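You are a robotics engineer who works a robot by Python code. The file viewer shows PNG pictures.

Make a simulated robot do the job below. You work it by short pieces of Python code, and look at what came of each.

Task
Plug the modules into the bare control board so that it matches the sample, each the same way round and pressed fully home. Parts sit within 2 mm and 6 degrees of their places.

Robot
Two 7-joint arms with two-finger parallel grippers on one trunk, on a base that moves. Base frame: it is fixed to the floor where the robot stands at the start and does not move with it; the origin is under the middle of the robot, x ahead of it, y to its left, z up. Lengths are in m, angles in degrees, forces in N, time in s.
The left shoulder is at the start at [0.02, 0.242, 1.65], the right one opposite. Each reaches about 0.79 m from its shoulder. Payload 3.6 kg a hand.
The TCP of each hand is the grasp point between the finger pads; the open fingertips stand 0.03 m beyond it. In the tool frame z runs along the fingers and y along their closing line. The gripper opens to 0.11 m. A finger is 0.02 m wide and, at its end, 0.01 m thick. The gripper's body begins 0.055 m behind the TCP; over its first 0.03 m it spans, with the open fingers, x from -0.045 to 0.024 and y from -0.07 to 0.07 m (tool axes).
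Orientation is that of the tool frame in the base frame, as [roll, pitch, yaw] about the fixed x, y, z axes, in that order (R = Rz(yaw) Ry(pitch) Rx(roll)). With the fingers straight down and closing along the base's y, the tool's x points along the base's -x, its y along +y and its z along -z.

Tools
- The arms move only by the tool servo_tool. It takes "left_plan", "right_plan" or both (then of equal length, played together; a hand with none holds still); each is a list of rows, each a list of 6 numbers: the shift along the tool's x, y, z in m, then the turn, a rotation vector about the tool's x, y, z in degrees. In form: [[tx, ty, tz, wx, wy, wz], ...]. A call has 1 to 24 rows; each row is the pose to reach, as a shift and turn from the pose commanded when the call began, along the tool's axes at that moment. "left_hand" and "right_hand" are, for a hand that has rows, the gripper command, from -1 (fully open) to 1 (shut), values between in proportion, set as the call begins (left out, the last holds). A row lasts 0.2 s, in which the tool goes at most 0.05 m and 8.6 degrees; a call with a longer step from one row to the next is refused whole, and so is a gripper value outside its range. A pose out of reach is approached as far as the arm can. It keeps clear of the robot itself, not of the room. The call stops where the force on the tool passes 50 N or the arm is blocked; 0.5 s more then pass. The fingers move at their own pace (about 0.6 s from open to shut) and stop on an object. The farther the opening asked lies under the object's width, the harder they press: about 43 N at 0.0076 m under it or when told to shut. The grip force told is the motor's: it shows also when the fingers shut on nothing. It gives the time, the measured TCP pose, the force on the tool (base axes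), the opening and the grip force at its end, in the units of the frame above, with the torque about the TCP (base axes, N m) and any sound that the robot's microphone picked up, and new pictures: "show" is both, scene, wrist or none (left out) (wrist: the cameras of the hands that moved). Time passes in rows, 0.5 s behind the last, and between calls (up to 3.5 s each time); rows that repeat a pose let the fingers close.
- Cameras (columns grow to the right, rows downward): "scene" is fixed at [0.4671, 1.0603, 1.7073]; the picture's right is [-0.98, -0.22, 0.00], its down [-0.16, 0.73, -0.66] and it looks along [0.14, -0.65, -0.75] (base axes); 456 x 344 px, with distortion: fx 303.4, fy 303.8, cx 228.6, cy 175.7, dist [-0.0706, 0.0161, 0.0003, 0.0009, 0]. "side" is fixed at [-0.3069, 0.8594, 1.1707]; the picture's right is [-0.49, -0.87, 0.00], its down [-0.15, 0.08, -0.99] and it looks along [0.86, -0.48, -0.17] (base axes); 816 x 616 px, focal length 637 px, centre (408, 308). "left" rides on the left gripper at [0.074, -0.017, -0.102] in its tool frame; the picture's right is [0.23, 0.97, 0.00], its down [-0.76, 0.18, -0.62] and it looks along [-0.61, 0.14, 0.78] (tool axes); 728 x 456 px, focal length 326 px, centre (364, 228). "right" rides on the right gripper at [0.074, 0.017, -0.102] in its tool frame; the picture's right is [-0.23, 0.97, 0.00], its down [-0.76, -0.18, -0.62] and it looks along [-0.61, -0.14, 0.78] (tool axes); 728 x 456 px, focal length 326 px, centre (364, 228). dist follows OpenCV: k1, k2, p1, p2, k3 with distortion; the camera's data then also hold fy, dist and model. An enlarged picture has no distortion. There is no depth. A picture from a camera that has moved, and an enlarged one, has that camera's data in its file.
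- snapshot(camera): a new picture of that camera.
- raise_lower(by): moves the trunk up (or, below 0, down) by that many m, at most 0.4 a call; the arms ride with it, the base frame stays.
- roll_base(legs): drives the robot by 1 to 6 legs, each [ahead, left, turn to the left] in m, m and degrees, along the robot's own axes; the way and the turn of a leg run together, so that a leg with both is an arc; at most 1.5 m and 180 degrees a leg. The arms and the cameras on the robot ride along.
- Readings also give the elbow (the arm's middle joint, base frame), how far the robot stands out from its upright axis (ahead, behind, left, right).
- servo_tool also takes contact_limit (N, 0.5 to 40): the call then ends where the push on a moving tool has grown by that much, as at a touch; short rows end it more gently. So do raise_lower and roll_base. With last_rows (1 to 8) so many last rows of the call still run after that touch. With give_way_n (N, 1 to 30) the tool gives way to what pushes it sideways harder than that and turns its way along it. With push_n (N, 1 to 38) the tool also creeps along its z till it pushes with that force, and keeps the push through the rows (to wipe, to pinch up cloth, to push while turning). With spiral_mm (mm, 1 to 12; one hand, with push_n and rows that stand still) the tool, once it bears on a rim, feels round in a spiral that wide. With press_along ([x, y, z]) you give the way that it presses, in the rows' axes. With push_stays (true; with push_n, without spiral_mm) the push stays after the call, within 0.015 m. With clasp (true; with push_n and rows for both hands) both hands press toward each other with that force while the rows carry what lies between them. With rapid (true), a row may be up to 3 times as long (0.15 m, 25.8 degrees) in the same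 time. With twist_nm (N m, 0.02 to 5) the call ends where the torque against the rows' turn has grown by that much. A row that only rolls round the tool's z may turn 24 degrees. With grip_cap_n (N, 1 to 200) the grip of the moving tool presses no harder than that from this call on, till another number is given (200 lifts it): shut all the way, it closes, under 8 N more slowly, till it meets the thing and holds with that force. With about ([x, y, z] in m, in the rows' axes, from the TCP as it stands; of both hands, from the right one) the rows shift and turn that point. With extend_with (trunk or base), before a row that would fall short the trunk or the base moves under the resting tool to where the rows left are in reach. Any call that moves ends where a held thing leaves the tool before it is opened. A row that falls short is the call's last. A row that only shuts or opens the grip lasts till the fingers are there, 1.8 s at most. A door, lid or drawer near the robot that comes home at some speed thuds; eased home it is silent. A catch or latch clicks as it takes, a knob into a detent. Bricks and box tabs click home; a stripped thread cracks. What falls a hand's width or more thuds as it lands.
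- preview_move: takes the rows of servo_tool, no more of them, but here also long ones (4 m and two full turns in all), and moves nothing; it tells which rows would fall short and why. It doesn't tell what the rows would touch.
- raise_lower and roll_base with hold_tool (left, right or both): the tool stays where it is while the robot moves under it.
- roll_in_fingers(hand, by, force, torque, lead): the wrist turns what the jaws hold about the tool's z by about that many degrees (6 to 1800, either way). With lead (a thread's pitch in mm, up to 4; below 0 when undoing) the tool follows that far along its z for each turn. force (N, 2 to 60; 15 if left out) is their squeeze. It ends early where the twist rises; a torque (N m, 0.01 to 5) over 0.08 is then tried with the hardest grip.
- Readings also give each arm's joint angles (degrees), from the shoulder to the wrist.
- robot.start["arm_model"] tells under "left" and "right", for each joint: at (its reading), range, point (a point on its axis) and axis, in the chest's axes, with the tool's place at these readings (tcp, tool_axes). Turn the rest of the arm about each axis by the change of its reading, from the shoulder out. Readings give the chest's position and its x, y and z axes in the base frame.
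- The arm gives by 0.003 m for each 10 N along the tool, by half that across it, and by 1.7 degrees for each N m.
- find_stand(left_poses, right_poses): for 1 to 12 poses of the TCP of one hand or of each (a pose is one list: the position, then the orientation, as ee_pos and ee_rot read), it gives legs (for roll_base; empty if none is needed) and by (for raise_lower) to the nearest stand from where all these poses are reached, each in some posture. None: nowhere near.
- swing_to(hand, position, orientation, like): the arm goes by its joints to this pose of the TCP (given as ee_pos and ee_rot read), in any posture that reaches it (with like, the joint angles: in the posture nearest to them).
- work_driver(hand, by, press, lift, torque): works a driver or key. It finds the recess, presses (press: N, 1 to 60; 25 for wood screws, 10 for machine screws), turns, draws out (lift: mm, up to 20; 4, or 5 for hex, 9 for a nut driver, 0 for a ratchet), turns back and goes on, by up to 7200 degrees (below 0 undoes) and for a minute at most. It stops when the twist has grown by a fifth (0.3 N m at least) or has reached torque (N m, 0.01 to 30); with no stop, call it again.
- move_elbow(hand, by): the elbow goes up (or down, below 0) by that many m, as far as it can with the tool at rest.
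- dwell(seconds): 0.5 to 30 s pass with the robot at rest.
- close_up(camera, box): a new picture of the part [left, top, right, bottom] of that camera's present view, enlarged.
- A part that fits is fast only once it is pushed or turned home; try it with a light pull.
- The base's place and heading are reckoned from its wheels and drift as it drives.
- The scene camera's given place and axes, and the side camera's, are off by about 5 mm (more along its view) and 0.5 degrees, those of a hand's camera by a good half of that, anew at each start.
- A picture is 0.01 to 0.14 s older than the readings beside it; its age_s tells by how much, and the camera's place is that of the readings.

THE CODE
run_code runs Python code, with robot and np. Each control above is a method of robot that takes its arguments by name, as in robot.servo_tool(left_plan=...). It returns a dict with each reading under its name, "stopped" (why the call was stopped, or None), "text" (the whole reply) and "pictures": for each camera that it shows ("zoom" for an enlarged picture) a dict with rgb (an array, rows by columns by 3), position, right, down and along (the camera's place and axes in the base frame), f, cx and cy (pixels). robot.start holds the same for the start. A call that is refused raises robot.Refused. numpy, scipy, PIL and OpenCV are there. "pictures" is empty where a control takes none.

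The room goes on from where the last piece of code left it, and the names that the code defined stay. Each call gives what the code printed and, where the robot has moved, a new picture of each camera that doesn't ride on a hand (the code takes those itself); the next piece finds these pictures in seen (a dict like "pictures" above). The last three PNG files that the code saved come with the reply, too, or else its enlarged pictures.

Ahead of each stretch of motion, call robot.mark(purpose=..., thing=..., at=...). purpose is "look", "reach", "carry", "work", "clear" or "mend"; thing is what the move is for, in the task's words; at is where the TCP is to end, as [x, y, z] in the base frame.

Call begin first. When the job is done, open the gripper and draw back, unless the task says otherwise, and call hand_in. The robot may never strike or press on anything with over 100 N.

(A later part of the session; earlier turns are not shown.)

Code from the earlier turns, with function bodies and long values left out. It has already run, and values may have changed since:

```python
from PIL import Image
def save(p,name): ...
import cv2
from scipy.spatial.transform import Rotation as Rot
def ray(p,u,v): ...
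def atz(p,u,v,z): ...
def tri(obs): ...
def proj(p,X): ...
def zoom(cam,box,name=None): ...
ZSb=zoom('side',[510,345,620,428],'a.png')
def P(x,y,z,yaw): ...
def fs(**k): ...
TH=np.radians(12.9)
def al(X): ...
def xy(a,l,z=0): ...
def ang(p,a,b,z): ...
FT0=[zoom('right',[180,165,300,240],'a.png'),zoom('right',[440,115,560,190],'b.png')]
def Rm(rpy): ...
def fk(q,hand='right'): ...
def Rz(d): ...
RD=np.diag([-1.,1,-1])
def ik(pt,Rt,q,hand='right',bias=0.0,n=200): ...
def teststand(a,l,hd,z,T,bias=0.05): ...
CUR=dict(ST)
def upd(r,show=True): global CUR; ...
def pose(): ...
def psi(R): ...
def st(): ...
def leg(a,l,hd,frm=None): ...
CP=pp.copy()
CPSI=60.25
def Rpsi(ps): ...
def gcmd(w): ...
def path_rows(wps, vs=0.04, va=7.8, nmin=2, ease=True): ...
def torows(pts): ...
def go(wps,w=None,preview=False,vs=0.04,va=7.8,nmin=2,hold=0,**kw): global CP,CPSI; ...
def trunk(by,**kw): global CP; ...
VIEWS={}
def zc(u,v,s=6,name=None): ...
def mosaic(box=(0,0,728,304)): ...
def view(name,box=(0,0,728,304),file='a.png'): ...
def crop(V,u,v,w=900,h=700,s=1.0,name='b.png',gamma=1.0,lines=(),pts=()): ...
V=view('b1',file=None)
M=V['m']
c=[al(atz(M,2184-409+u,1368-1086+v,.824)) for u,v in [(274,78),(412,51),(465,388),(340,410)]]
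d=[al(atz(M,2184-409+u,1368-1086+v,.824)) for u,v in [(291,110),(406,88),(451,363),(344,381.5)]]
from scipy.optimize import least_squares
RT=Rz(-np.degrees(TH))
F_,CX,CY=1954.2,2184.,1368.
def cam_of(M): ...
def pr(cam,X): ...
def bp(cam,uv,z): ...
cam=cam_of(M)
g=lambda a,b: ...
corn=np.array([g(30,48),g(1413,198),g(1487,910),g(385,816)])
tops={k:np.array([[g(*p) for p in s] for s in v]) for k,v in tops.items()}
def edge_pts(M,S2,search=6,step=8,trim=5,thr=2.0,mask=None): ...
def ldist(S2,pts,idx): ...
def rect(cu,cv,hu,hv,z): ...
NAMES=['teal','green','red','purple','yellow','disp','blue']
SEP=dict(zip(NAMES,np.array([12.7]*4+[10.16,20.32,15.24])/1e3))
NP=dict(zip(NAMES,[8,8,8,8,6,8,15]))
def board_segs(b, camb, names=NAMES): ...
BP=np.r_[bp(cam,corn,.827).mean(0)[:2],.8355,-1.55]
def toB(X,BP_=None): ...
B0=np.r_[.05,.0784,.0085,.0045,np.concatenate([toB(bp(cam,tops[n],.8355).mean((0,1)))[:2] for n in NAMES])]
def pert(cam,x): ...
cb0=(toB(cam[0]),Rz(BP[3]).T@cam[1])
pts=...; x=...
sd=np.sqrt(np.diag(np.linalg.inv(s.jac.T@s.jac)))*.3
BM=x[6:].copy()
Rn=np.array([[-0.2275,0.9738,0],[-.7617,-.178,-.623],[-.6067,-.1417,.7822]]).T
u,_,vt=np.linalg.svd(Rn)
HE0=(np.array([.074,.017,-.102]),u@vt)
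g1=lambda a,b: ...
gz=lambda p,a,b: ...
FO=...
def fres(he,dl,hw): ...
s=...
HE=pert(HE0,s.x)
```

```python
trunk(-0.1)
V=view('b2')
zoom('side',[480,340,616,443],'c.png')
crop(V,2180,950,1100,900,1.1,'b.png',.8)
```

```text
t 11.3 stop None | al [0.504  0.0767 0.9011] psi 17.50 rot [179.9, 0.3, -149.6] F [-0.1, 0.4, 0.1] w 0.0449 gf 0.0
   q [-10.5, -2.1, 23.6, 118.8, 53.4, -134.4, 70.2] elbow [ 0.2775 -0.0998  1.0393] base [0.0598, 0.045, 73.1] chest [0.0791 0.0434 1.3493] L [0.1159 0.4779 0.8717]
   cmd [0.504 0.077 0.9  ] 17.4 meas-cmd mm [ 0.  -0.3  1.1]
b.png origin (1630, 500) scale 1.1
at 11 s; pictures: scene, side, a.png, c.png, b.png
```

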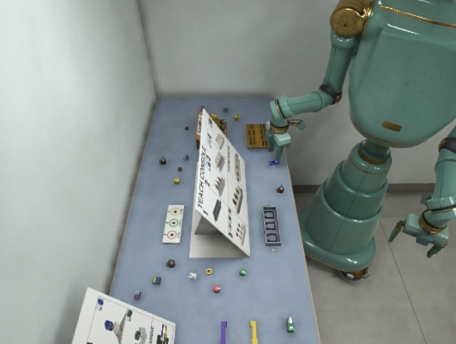

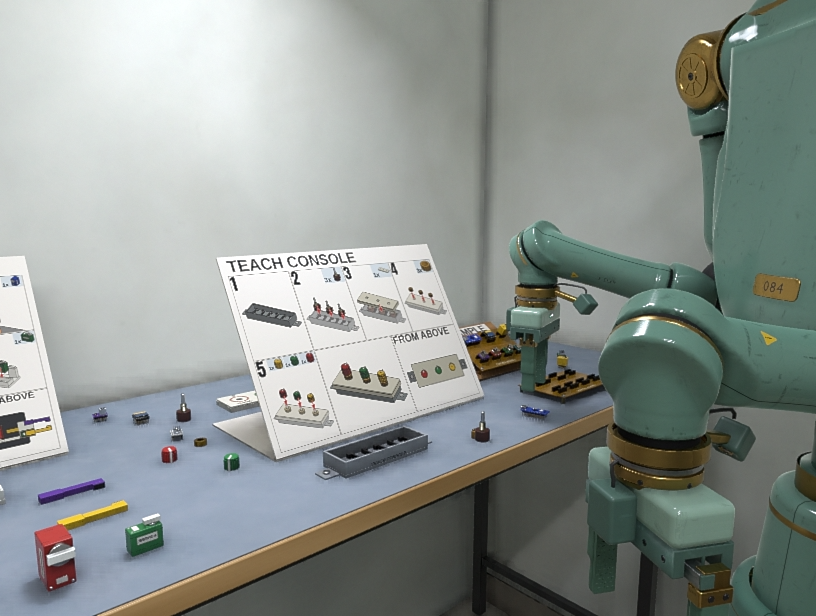

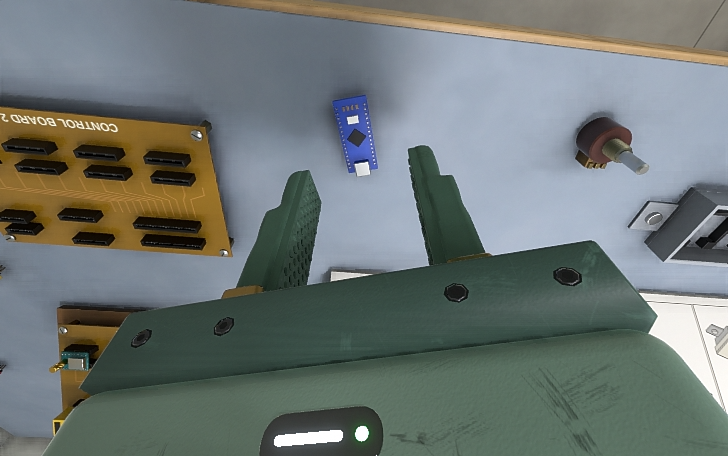

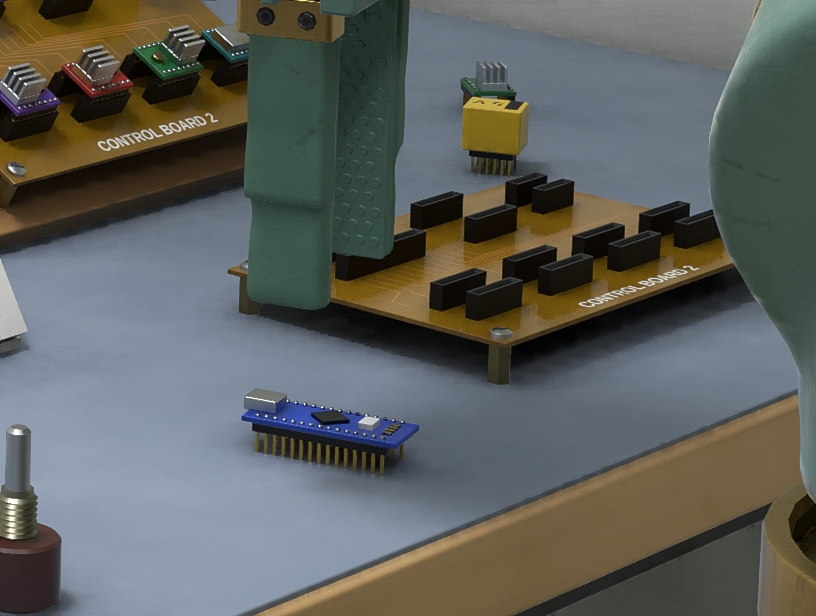

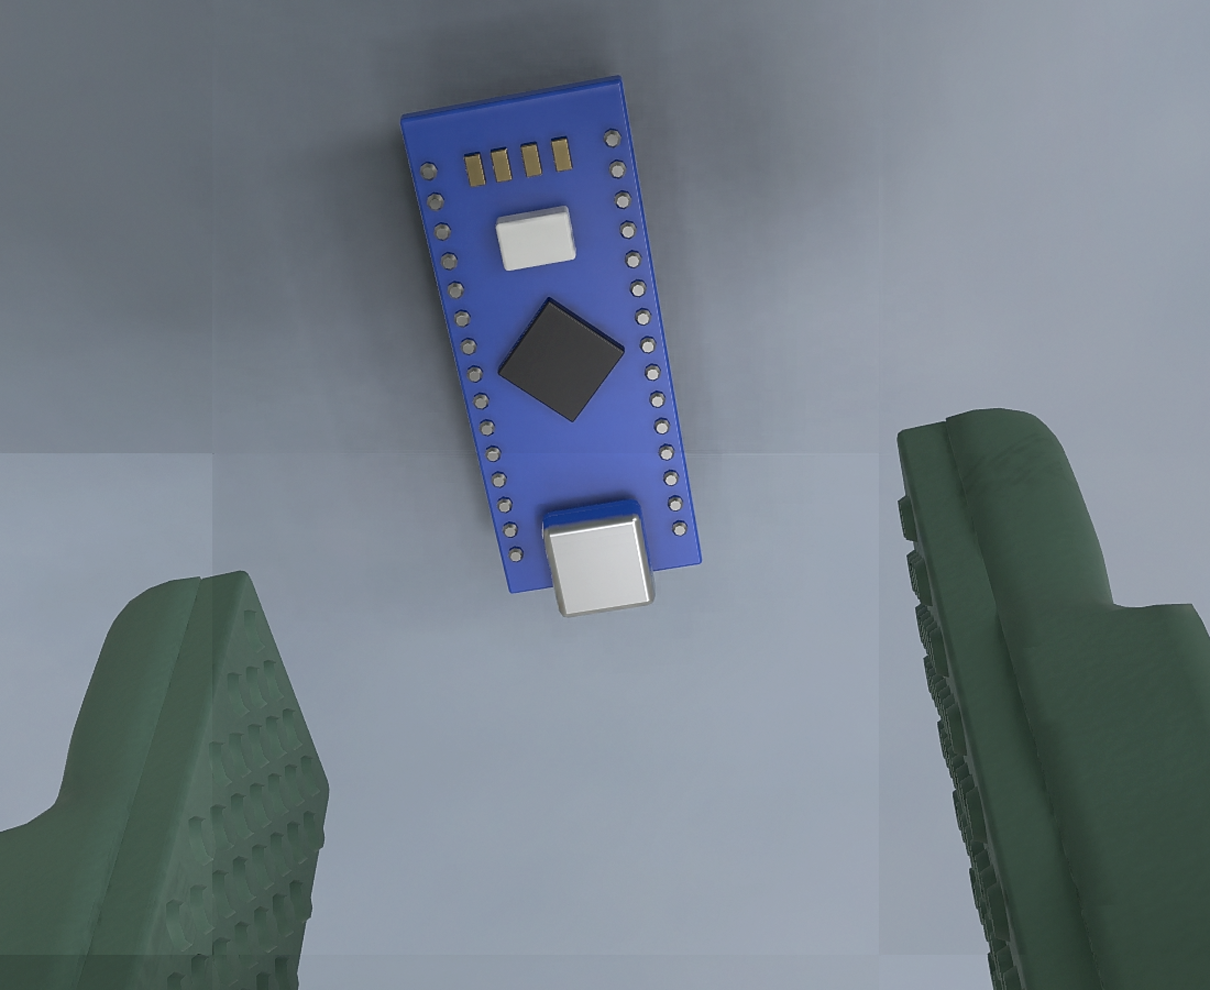

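```python
def comp(A,B): return A[0]+A[1]@B[0], A[1]@B[1]
def inv(A): return -A[1].T@A[0], A[1].T
def toolcmd(V): return RT@V['cp'], Rz(V['cpsi'])@RD
def toolmeas(V): return RT@np.array(V['cur']['right_ee_pos']), RT@Rm(V['cur']['right_ee_rot'])
def desc(T):
    R=T[1]@RD; ps=np.degrees(np.arctan2(R[1,0],R[0,0]))
    return '%s psi %.2f lean(top toward a,l) %s'%(np.round(T[0]*1e3,2),ps,np.round(np.degrees(R[:2,2]),2))
def handmask(w,extra=()):
    m=np.zeros((2736,4368),np.uint8)
    for s in(-1,1):
        for (z0,z1,t) in((.0305,-.002,.0115),(.002,-.06,.018)):
            c=np.array([[x,s*(w/2+y),z] for x in(-.0105,.0105) for y in(-.0005,t) for z in(z0,z1)])
            cv2.fillConvexPoly(m,cv2.convexHull(pr(HE,c).astype(np.int32)),1)
    cv2.fillPoly(m,[(6*np.array([(75,392),(120,305),(600,230),(680,270),(680,340),(728,456),(30,456)])).astype(np.int32)],1)
    for c in extra: cv2.fillConvexPoly(m,cv2.convexHull(np.asarray(c).astype(np.int32)),1)
    return cv2.dilate(m,np.ones((15,15),np.uint8))
def box3(c,h): return np.array([[c[0]+a*h[0],c[1]+b*h[1],c[2]+d*h[2]] for a in(-1,1) for b in(-1,1) for d in(-1,1)])
def slot(n): i=NAMES.index(n); return np.r_[BM[4+2*i:6+2*i],0]
DONE=[]
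def fit_board(V,init=None,srs=(25,12,6,3),extra=(),show=None):
    cb=init if init is not None else comp(inv(TB),comp(toolcmd(V),HE))
    ex=list(extra)+[pr(cb,box3(slot(n)+[0,0,.011 if n in('yellow','teal') else .007],[SEP[n]/2+.003,NP[n]*.00127+.003,.009 if n in('yellow','teal') else .006])) for n in DONE]
    mask=handmask(V['cur']['right_gripper_width'],ex); S=board_segs(BM,cb[0])
    for sr in srs:
        pts,idx=edge_pts(V['m'],pr(cb,S),sr,mask=mask)
        s=least_squares(lambda x:np.r_[ldist(pr(pert(cb,x),S),pts,idx)*np.where(idx<4,.4,1),np.tile(x[3:]/.004,20)*(sr>6)*sr/8],np.zeros(6),loss='cauchy',f_scale=sr/8,x_scale=1e-3); cb=pert(cb,s.x)
    V['cb']=cb; V['tb']=comp(cb,inv(HE)); r=np.abs(s.fun[:len(pts)])
    print('board fit n',len(pts),'med %.2f inl %.2f'%(np.median(r),(r<.6).mean()),'tool in board',desc(V['tb']))
    if show:
        c=pr(cb,np.zeros(3)); crop(V,c[0],c[1],2400,1900,.55,show,.7,lines=pr(cb,S))
    return cb
V1=VIEWS['b1'];V2=VIEWS['b2']
TB=comp(comp(toolcmd(V1),HE),inv(V1['cb']))
for V in(V1,V2):
    fit_board(V); print('  meas',desc(toolmeas(V)),'\n  camread',desc(comp(cam_of(V['m']),inv(HE0))))
def blob(M,uv,r=9):
    x,y=np.round(uv).astype(int)
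    for _ in range(3):
        im=M['rgb'][y-r:y+r+1,x-r:x+r+1].astype(float).min(2); w=(im>(im.max()*.72+im.min()*.28))*1.
        yy,xx=np.mgrid[-r:r+1,-r:r+1]; c=np.array([x+(w*xx).sum()/w.sum(),y+(w*yy).sum()/w.sum()]); x,y=np.round(c).astype(int)
    return c
g2=lambda a,b:np.array([1630+a/1.1,500+b/1.1])
# module frame: v along rows (towards the end that must point left), u across; z=0 at PCB top
def mT(m): return np.array(m[:3]),Rz(m[3])
def tf(T,X): return np.asarray(X)@T[1].T+T[0]
c=bp(V2['cb'],np.array([g2(401,124),g2(623,83),g2(702,562),g2(510,593)]),-.0115)
m=np.r_[c.mean(0),np.degrees(np.arctan2(*(c[2]-c[1])[1::-1]))-90,.009,.0217]
for sr in (5,3):
    O=[edge_pts(V['m'],pr(V['cb'],tf(mT(m),rect(0,0,m[4],m[5],0))),sr) for V in(V1,V2)]
    s=least_squares(lambda m:np.concatenate([ldist(pr(V['cb'],tf(mT(m),rect(0,0,m[4],m[5],0))),*o) for V,o in zip((V1,V2),O)]),m,loss='cauchy',f_scale=.7,x_scale=[1e-3]*3+[1,1e-3,1e-3]); m=s.x
print('edges',m*[1e3,1e3,1e3,1,1e3,1e3],np.median(np.abs(s.fun)))
def dots(n,z=0,k=1): return np.array([[s*SEP[n]/2*k,(i-(NP[n]-1)/2)*.00254*k,z] for s in(-1,1) for i in range(NP[n])])
O=[np.array([blob(V['m'],p,r) for p in pr(V['cb'],tf(mT(m),dots('blue',.0008)))]) for V,r in((V1,6),(V2,9))]
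s=least_squares(lambda x:np.concatenate([(pr(V['cb'],tf(mT(x),dots('blue',0,x[4])))-o).ravel() for V,o in zip((V1,V2),O)]),np.r_[m[:4],1],loss='cauchy',f_scale=.5,x_scale=[1e-3]*3+[1,.01])
print('dots',s.x*[1e3,1e3,1e3,1,1],np.median(np.abs(s.fun)))
MB=m.copy(); MD=s.x.copy()
SZ=zoom('side',[495,370,575,430],'a.png'); print(SZ['f'],SZ['cx'],SZ['cy'])
```

```text
board fit n 1050 med 0.08 inl 0.99 tool in board [-49.25 165.71 159.36] psi 18.84 lean(top toward a,l) [-0.28 -0.19]
  meas [ 503.12   75.79 1000.3 ] psi 17.50 lean(top toward a,l) [-0.16 -0.16] 
  camread [ 503.74   76.04 1001.56] psi 17.54 lean(top toward a,l) [-0.11 -0.12]
board fit n 1139 med 0.10 inl 0.99 tool in board [-49.04 165.03  59.46] psi 18.83 lean(top toward a,l) [-0.35 -0.23]
  meas [504.05  76.71 901.1 ] psi 17.50 lean(top toward a,l) [-0.26 -0.19] 
  camread [503.79  76.7  901.04] psi 17.51 lean(top toward a,l) [-0.17 -0.16]
edges [-50.7356 161.6404 -11.6957 -74.1271   9.1259  21.9073] 0.19414426572924626
dots [-50.8353 161.6051 -10.772  -74.167    0.9986] 0.13344111789211865
6500.3 -887.4 -630.4
at 11 s; pictures: a.png
```

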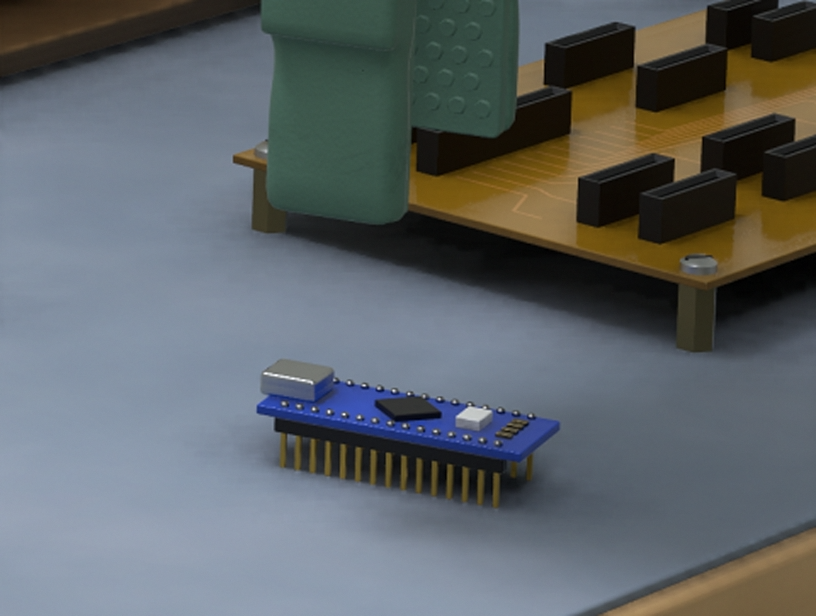

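```python
def side_overlay(SZ,segs,off=(0,0),name='a.png',s=2,box=None):
    im=cv2.resize(SZ['rgb'],None,fx=s,fy=s,interpolation=cv2.INTER_CUBIC); im=(255*(im/255.)**.75).astype(np.uint8)
    Q=proj(SZ,tf(TB,segs)@RT)+np.array(off)
    for a,b in Q: cv2.line(im,tuple(np.round(((a+.5)*s-.5)*16).astype(int).tolist()),tuple(np.round(((b+.5)*s-.5)*16).astype(int).tolist()),(255,0,0),1,cv2.LINE_AA,4)
    if box: im=im[box[1]*s:box[3]*s,box[0]*s:box[2]*s]
    Image.fromarray(im).save(name); return Q
def tipsegs(w): return np.array([[[-.0098,s*(w/2+.0008),.03],[.0098,s*(w/2+.0008),.03]] for s in(-1,1)]+[[[x,s*(w/2+.0008),.03],[x,s*(w/2+.0008),.02]] for s in(-1,1) for x in(-.0098,.0098)])
def pinsegs(n,z0=-.0041,z1=-.0101): return np.stack([dots(n,z0),dots(n,z1)],1)
mb=np.r_[MD[:2],-.0116,MD[3]]
segs=np.concatenate([tf(mT(mb),rect(0,0,.0091,.0219,0)),tf(mT(mb),pinsegs('blue')[[0,14]]),tf(V2['tb'],tipsegs(.0449)),board_segs(BM,np.zeros(3),['purple','blue'])])
Q=side_overlay(SZ,segs); print(Q[:4,0])
off=np.array([(516,454),(559,421),(258,405)]).mean(0)-Q[[0,3,1],0].mean(0); print(off)
Q=side_overlay(SZ,segs,off,s=3,box=(220,80,760,530))
```

```text
[[513.5723 439.5626]
 [257.5627 392.0069]
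 [302.3785 362.1133]
 [555.7567 408.3116]]
[ 2.0361 13.373 ]
at 11 s; pictures: a.png
```

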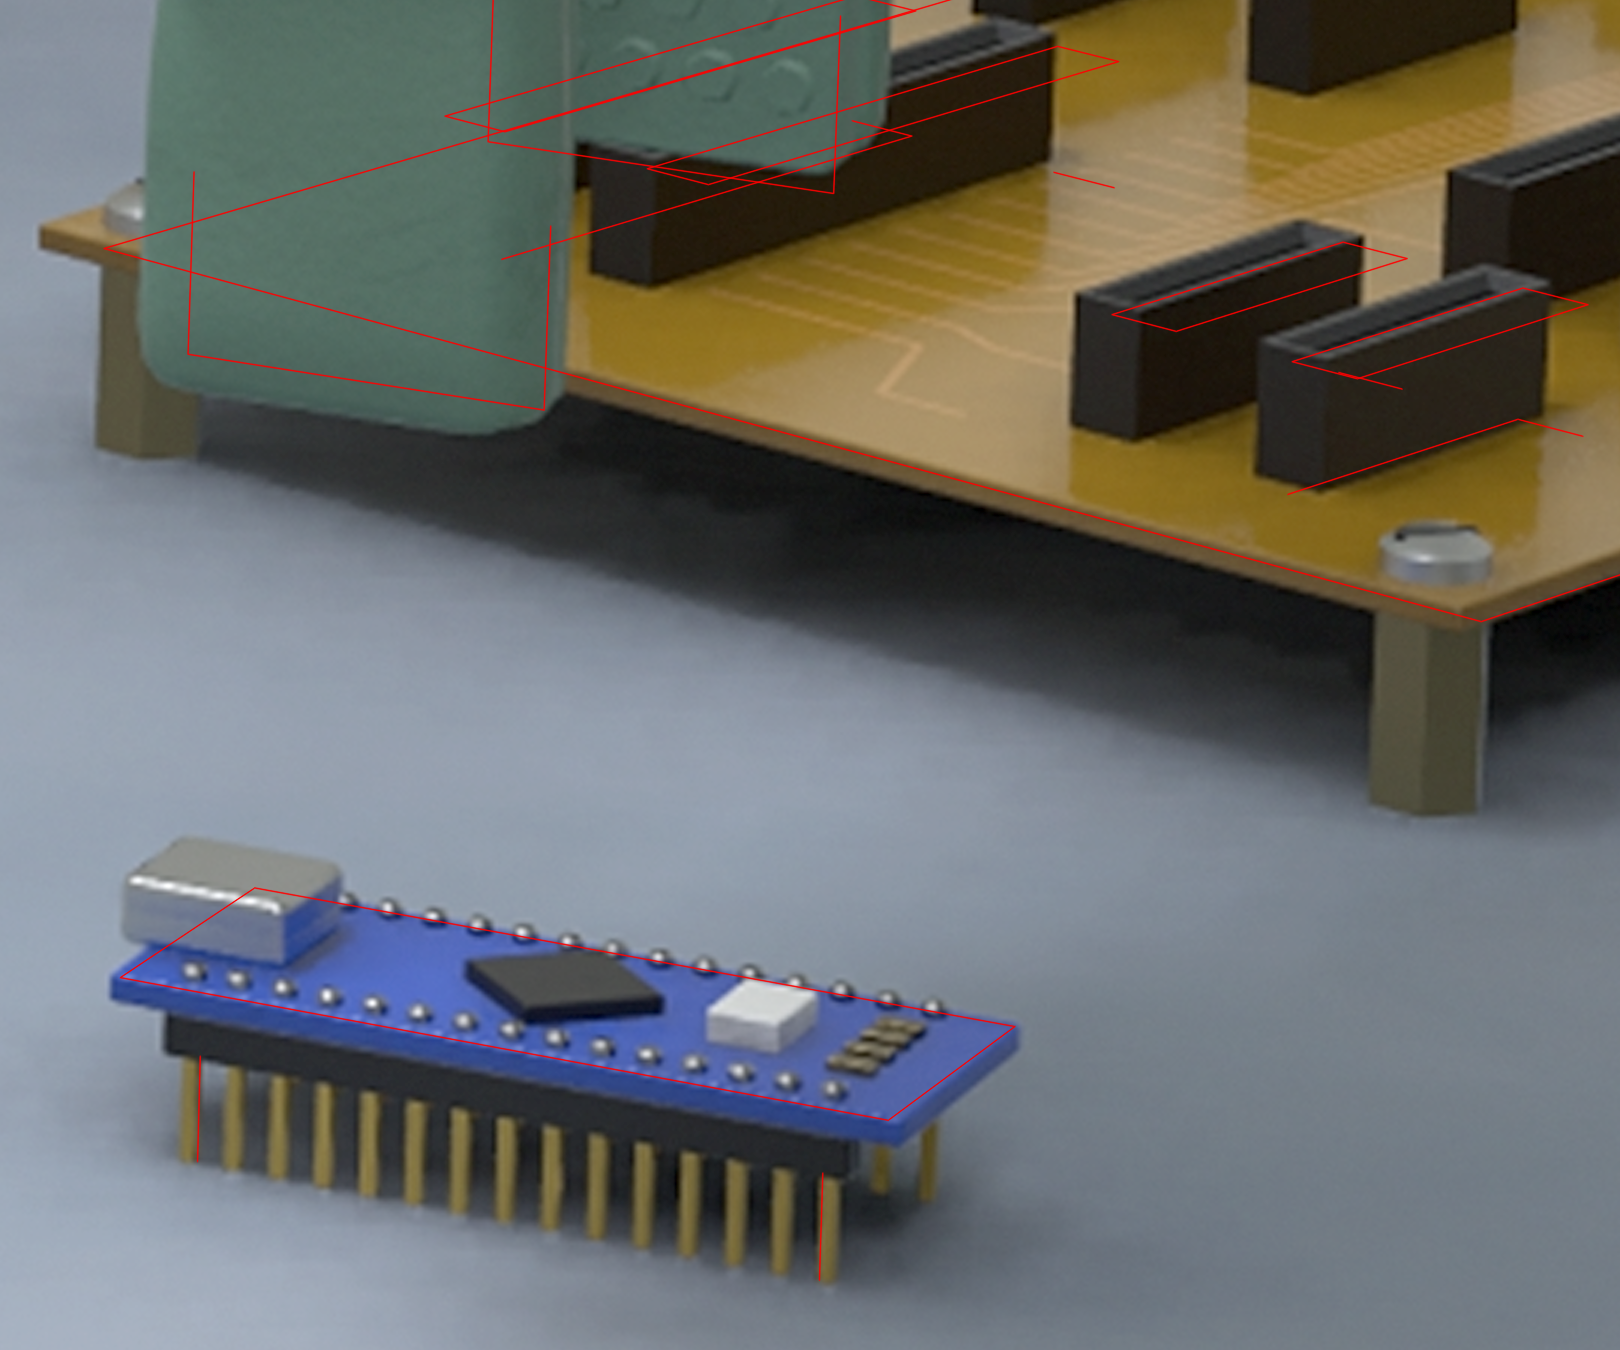

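```python
def prg(cam,P,X):
    d=(np.asarray(X)-cam[0])@cam[1]; return np.stack([P['cx']+P['f']*d[...,0]/d[...,2],P['cy']+P['f']*d[...,1]/d[...,2]],-1)
g3=lambda a,b:np.array([220+(a+.5)/3-.5,80+(b+.5)/3-.5])
def sockc(n,s,z=0): c=slot(n); return rect(c[0]+s*SEP[n]/2,c[1],BM[3]/2,((NP[n]-1)*.00254+BM[3])/2,z)[:,0]
pl=rect(0,0,BM[0],BM[1],-BM[2])[:,0]; bl=tf(mT(mb),rect(0,0,.0091,.0219,0))[:,0]; pn=tf(mT(mb),dots('blue',-.0101))
ob=[(SZ,pl[1],g3(1463,610)),(SZ,pl[2],g3(40,229)),(SZ,sockc('purple',-1)[1],g3(1322,358)),(SZ,sockc('purple',-1)[2],g3(1259,341)),(SZ,sockc('purple',-1)[0],g3(1552,283)),(SZ,sockc('purple',-1,-.008)[1],g3(1319,491)),(SZ,sockc('purple',1)[2],g3(1076,293)),(SZ,sockc('purple',1)[0],g3(1365,237)),(SZ,sockc('blue',-1,-.008)[1],g3(649,285)),(SZ,sockc('blue',-1)[0],g3(1056,35)),
(SZ,bl[0],g3(898,1122)),(SZ,bl[1],g3(110,976)),(SZ,bl[3],g3(1021,1024)),(SZ,pn[0],g3(828,1280)),(SZ,pn[14],g3(188,1161)),
(ZSb,pl[0],np.array([759,263])),(ZSb,pl[1],np.array([405,387])),(ZSb,pl[2],np.array([58.5,297.5]))]
SC=comp(inv(TB),cam_of(SZ))
s=least_squares(lambda x:np.concatenate([prg(pert(SC,x),P_,X)-uv for P_,X,uv in ob]),np.zeros(6),x_scale=1e-3)
print(s.x[:3]*1e3,np.degrees(s.x[3:]),np.round(s.fun,1)); SC=pert(SC,s.x)
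def side_overlay(SZ,segs,name='a.png',s=2,box=None):
    im=cv2.resize(SZ['rgb'],None,fx=s,fy=s,interpolation=cv2.INTER_CUBIC); im=(255*(im/255.)**.7).astype(np.uint8)
    for a,b in (prg(SC,SZ,segs) if len(segs) else []): cv2.line(im,tuple(np.round(((a+.5)*s-.5)*16).astype(int).tolist()),tuple(np.round(((b+.5)*s-.5)*16).astype(int).tolist()),(255,0,0),1,cv2.LINE_AA,4)
    if box: im=im[box[1]*s:box[3]*s,box[0]*s:box[2]*s]
    Image.fromarray(im).save(name)
side_overlay(SZ,segs,s=3,box=(220,80,760,530))
```

```text
[33.6077  4.1604 -2.4139] [-0.1794  0.3316 -1.503 ] [-1.  -1.3 -0.4 -1.1  1.5  0.3  0.1  0.2 -0.  -0.1  0.6  1.  -0.8  0.2  0.2 -0.5  0.4  2.2  0.4 -0.3  0.7 -0.8  0.5 -0.5 -0.4 -0.5 -0.2  0.7  0.3  0.2  0.5
 -1.  -2.6  2.1 -0.7 -0.7]
at 11 s; pictures: a.png
```

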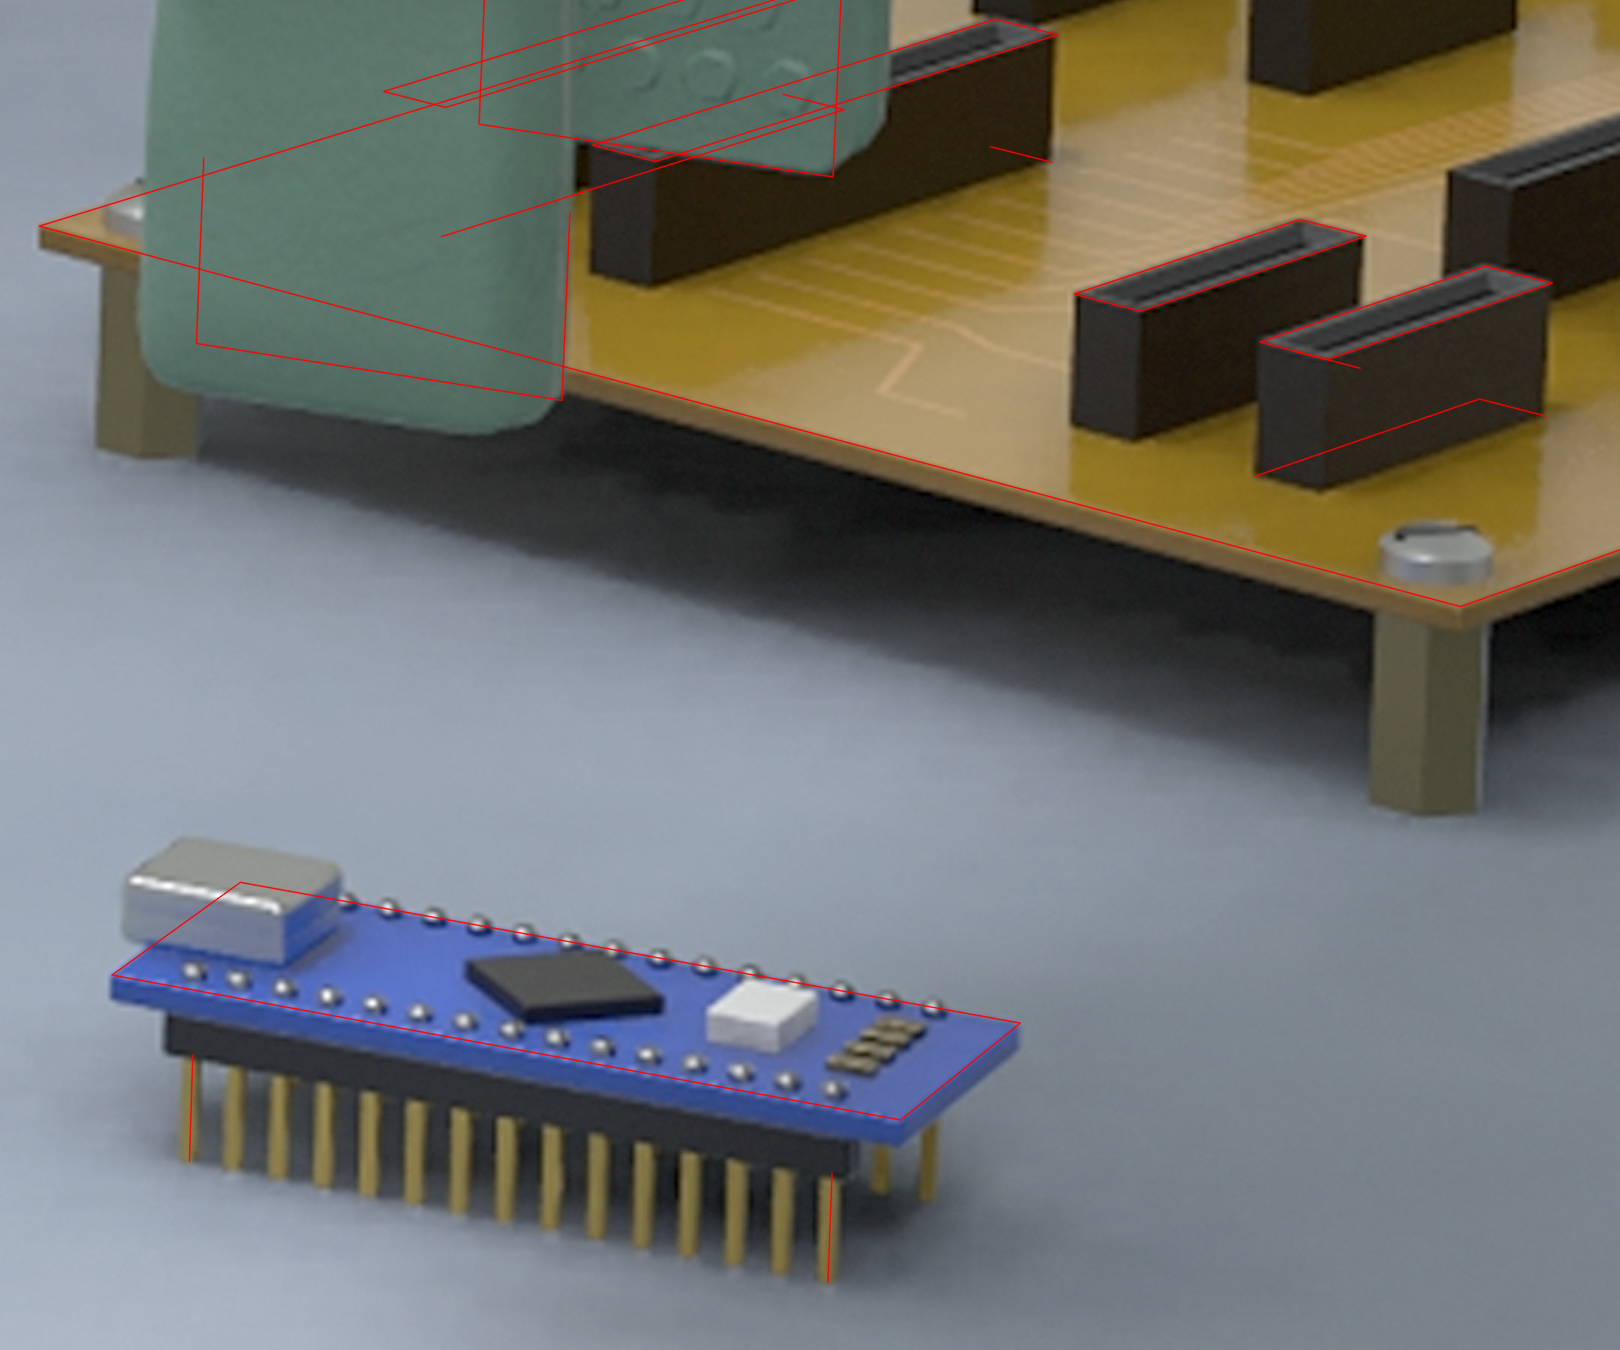

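```python
def tpsi(T): R=T[1]@RD; return np.degrees(np.arctan2(R[1,0],R[0,0]))
def wrap(d): return (d+180)%360-180
def target(V,Xb,psib,pt=(0,0,.03),dpsi=0):
    # commanded pose that brings tool point pt to Xb (board frame), tool heading psib
    tb=V['tb']; dps=wrap(psib-tpsi(tb))+dpsi
    d=np.array(Xb)-(tb[0]+Rz(dps)@tb[1]@np.array(pt))
    return V['cp']+RT.T@TB[1]@d, V['cpsi']+dps
TB=(TB[0],Rz(17.4-18.835)); TB=(RT@V2['cp']-TB[1]@V2['tb'][0],TB[1])
g,ps=target(V2,[mb[0],mb[1],-.0116-.003],mb[3]+90); print(al(g),ps)
UP=np.array([0,0,1.])
robot.mark(purpose='reach',thing='blue controller module',at=g.tolist())
go([(g+.02*UP,ps),(g,ps)],w=0.032,vs=.015)
V=view('b3',box=(0,50,480,280),file=None); fit_board(V)
SZ=zoom('side',[495,370,575,430])
side_overlay(SZ,tf(V['tb'],tipsegs(CUR['right_gripper_width'])),s=2,box=(150,200,700,580))
crop(V,2180,1150,1000,900,1.0,'b.png',.8)
```

```text
[0.5019 0.0735 0.8559] 14.401854495302437
t 12.5 stop None | al [0.4993 0.0735 0.8564] psi 14.40 rot [-180.0, 0.0, -152.7] F [-0.9, -0.3, -0.6] w 0.0319 gf 0.1
   q [-13.3, 0.4, 20.7, 111.3, 46.4, -119.2, 67.0] elbow [ 0.2803 -0.1158  1.0429] base [0.0598, 0.045, 73.1] chest [0.0793 0.0439 1.3492] L [0.1165 0.4779 0.8699]
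   EXTRA ["right joints allow a turn about the tool's z of: [10.0, -280.0]"]
   cmd [0.5019 0.0735 0.8559] 14.4 meas-cmd mm [-2.6 -0.   0.5]
board fit n 564 med 0.13 inl 0.94 tool in board [-51.72 160.4   14.23] psi 15.86 lean(top toward a,l) [-0.28 -0.01]
b.png origin (1680, 700) scale 1.0
at 12 s; pictures: scene, side, a.png, b.png
```

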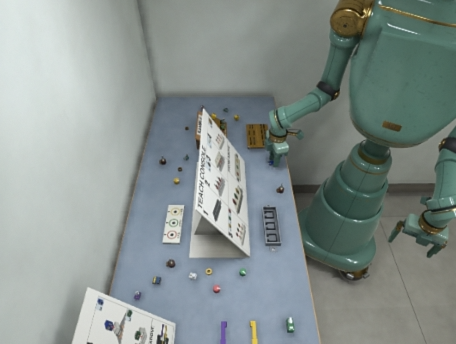

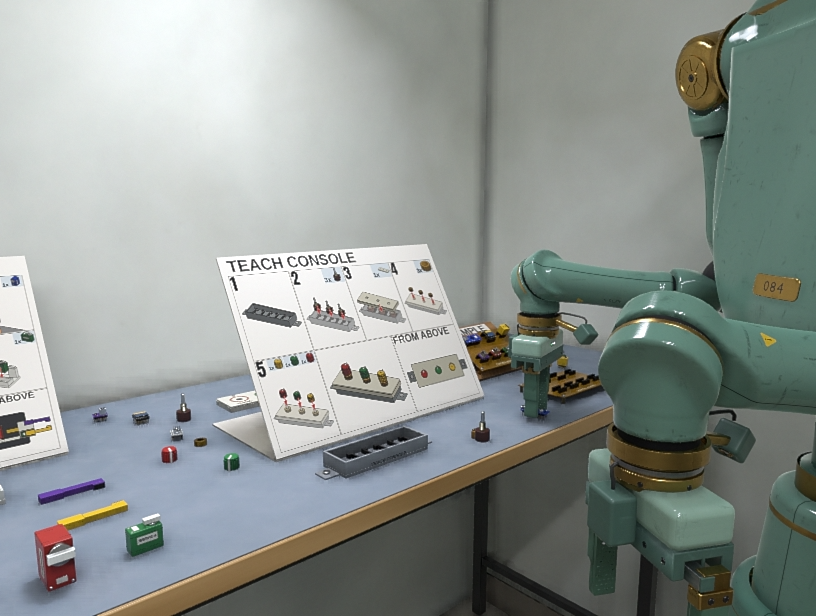

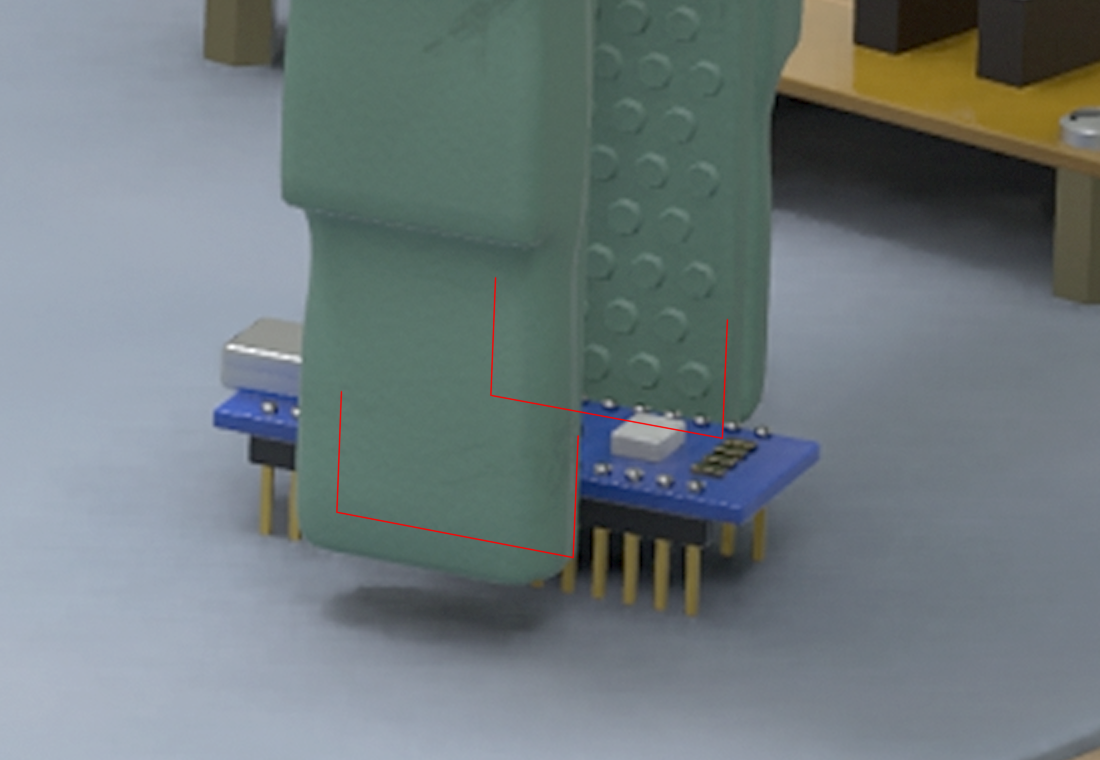

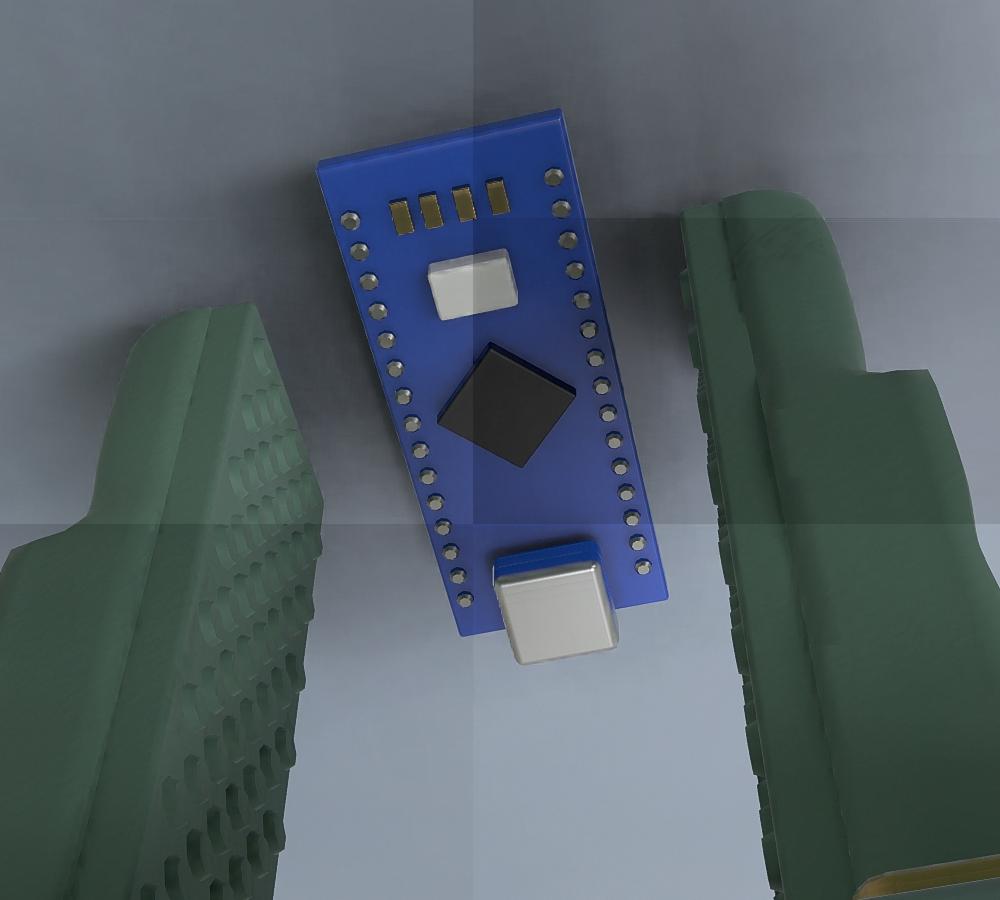

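```python
g,ps=target(V,[mb[0],mb[1],-.0116-.0028],mb[3]+90); print(al(g),ps)
go([(g,ps)],nmin=1)
V=view('b4',box=(0,50,480,280),file=None); fit_board(V)
```

```text
[0.5027 0.0747 0.8573] 14.376780576147318
t 13.1 stop None | al [0.5012 0.0737 0.8573] psi 14.40 rot [-180.0, 0.0, -152.7] F [-0.8, -0.1, 0.0] w 0.0319 gf 0.1
   q [-13.1, 0.3, 20.7, 111.4, 46.4, -119.6, 67.2] elbow [ 0.2787 -0.1139  1.0396] base [0.0598, 0.045, 73.1] chest [0.0792 0.0438 1.3492] L [0.1164 0.4779 0.8698]
   EXTRA ["right joints allow a turn about the tool's z of: [10.0, -280.0]"]
   cmd [0.5027 0.0747 0.8573] 14.38 meas-cmd mm [-1.5 -1.  -0. ]
board fit n 559 med 0.14 inl 0.94 tool in board [-51.7  162.06  15.58] psi 15.86 lean(top toward a,l) [-0.31 -0.08]
at 13 s; pictures: scene, side, 151_zoom.png, 152_zoom.png, 153_zoom.png
```

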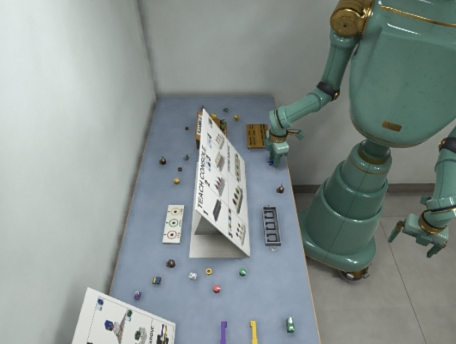

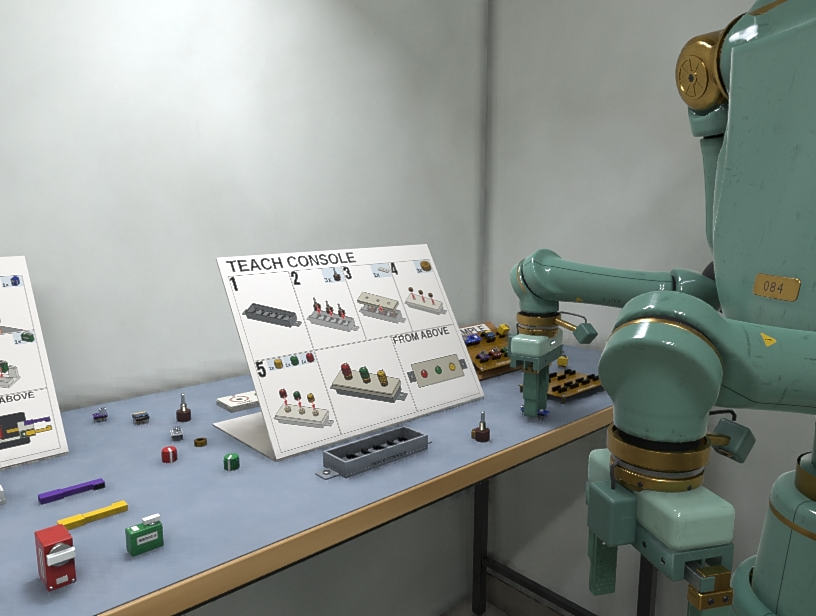

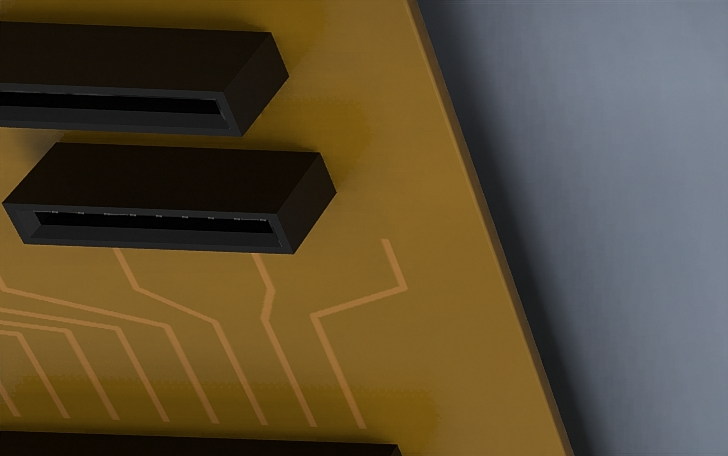

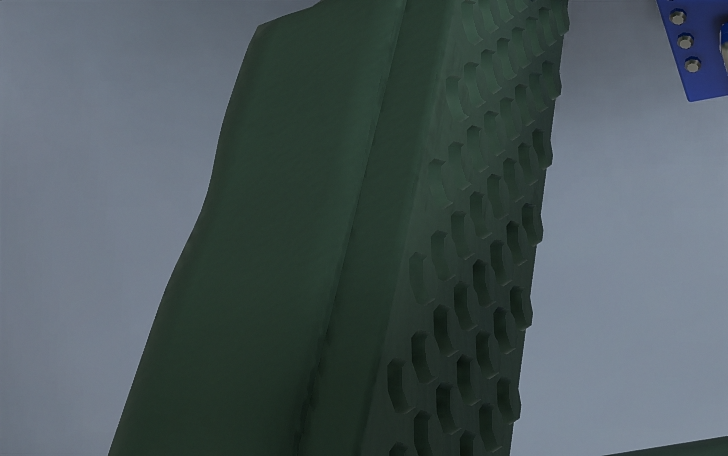

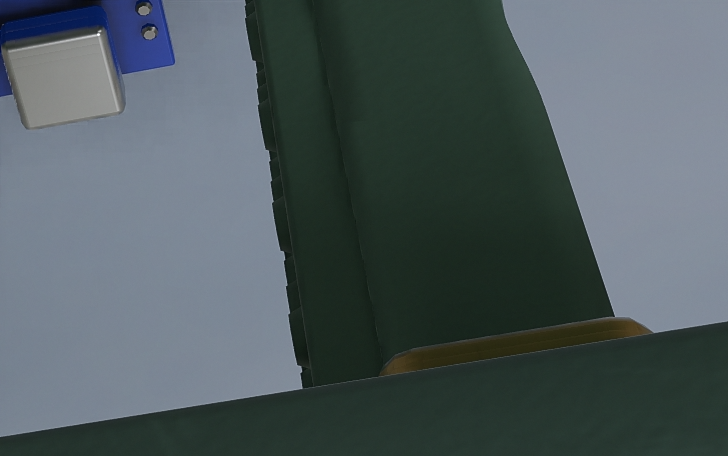

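```python
def grip(cap=35):
    return go([(CP,CPSI)],w=0.0,nmin=1,grip_cap_n=cap)
grip()
V=view('b5',box=(0,50,480,280),file=None); fit_board(V)
def fit_dots(V,n,Tm,free=6,r=10,z=.0008,use=None,frame='tool'):
    cam=HE if frame=='tool' else V['cb']
    D=dots(n,z); D=D if use is None else D[use]
    for it in range(2):
        o=np.array([blob(V['m'],p,r) for p in pr(cam,tf(Tm,D))])
        s=least_squares(lambda x:np.r_[(pr(cam,tf(pert(Tm,x),D))-o).ravel(),np.tile(x[3:5],10)*(1e4 if free==4 else 1)],np.zeros(6),loss='cauchy',f_scale=.7,x_scale=1e-3); Tm=pert(Tm,s.x)
    print('dots med %.2f'%np.median(np.abs(s.fun[:-20])),end=' '); return Tm,o
def descm(Tm):
    R=RD@Tm[1]; return 'in tool %s yaw %.2f tilt %s'%(np.round(Tm[0]*1e3,2),np.degrees(np.arctan2(R[1,1],R[0,1])),np.round(np.degrees(R[:2,2]),2))
Tm0=comp(inv(V['tb']),mT(mb)); print(descm(Tm0))
Tm,o=fit_dots(V,'blue',Tm0); print(descm(Tm))
Tm4,o=fit_dots(V,'blue',Tm0,4); print(descm(Tm4))
crop(V,2180,1100,800,700,1.5,'b.png',.8,lines=pr(HE,np.concatenate([tf(Tm,rect(0,0,.0091,.0219,0)),tipsegs(CUR['right_gripper_width'])])),pts=o)
```

```text
t 14.3 stop None | al [0.5015 0.0732 0.8572] psi 14.40 rot [-180.0, 0.0, -152.7] F [0.1, -0.5, 0.2] w 0.0171 gf 29.9
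   q [-13.1, 0.3, 20.8, 111.4, 46.5, -119.6, 67.1] elbow [ 0.2787 -0.1139  1.0396] base [0.0598, 0.045, 73.1] chest [0.0793 0.0438 1.3492] L [0.1164 0.4779 0.8698]
   EXTRA ['left_mean force: [-0.04, 0.15, -0.05]', 'right_mean force: [-0.02, 0.08, 0.12]', "right joints allow a turn about the tool's z of: [10.0, -280.0]"]
   cmd [0.5027 0.0747 0.8573] 14.38 meas-cmd mm [-1.2 -1.5 -0.1]
board fit n 561 med 0.13 inl 0.94 tool in board [-51.37 161.55  15.51] psi 15.83 lean(top toward a,l) [-0.26 -0.08]
in tool [-0.4  -0.1  27.12] yaw 0.00 tilt [0.27 0.  ]
dots med 1.25 in tool [-0.76  0.11 26.94] yaw -0.75 tilt [-1.6   0.97]
dots med 1.64 in tool [-0.34  0.2  26.33] yaw -0.87 tilt [ 0.27 -0.  ]
b.png origin (1780, 750) scale 1.5
at 14 s; pictures: scene, side, b.png
```

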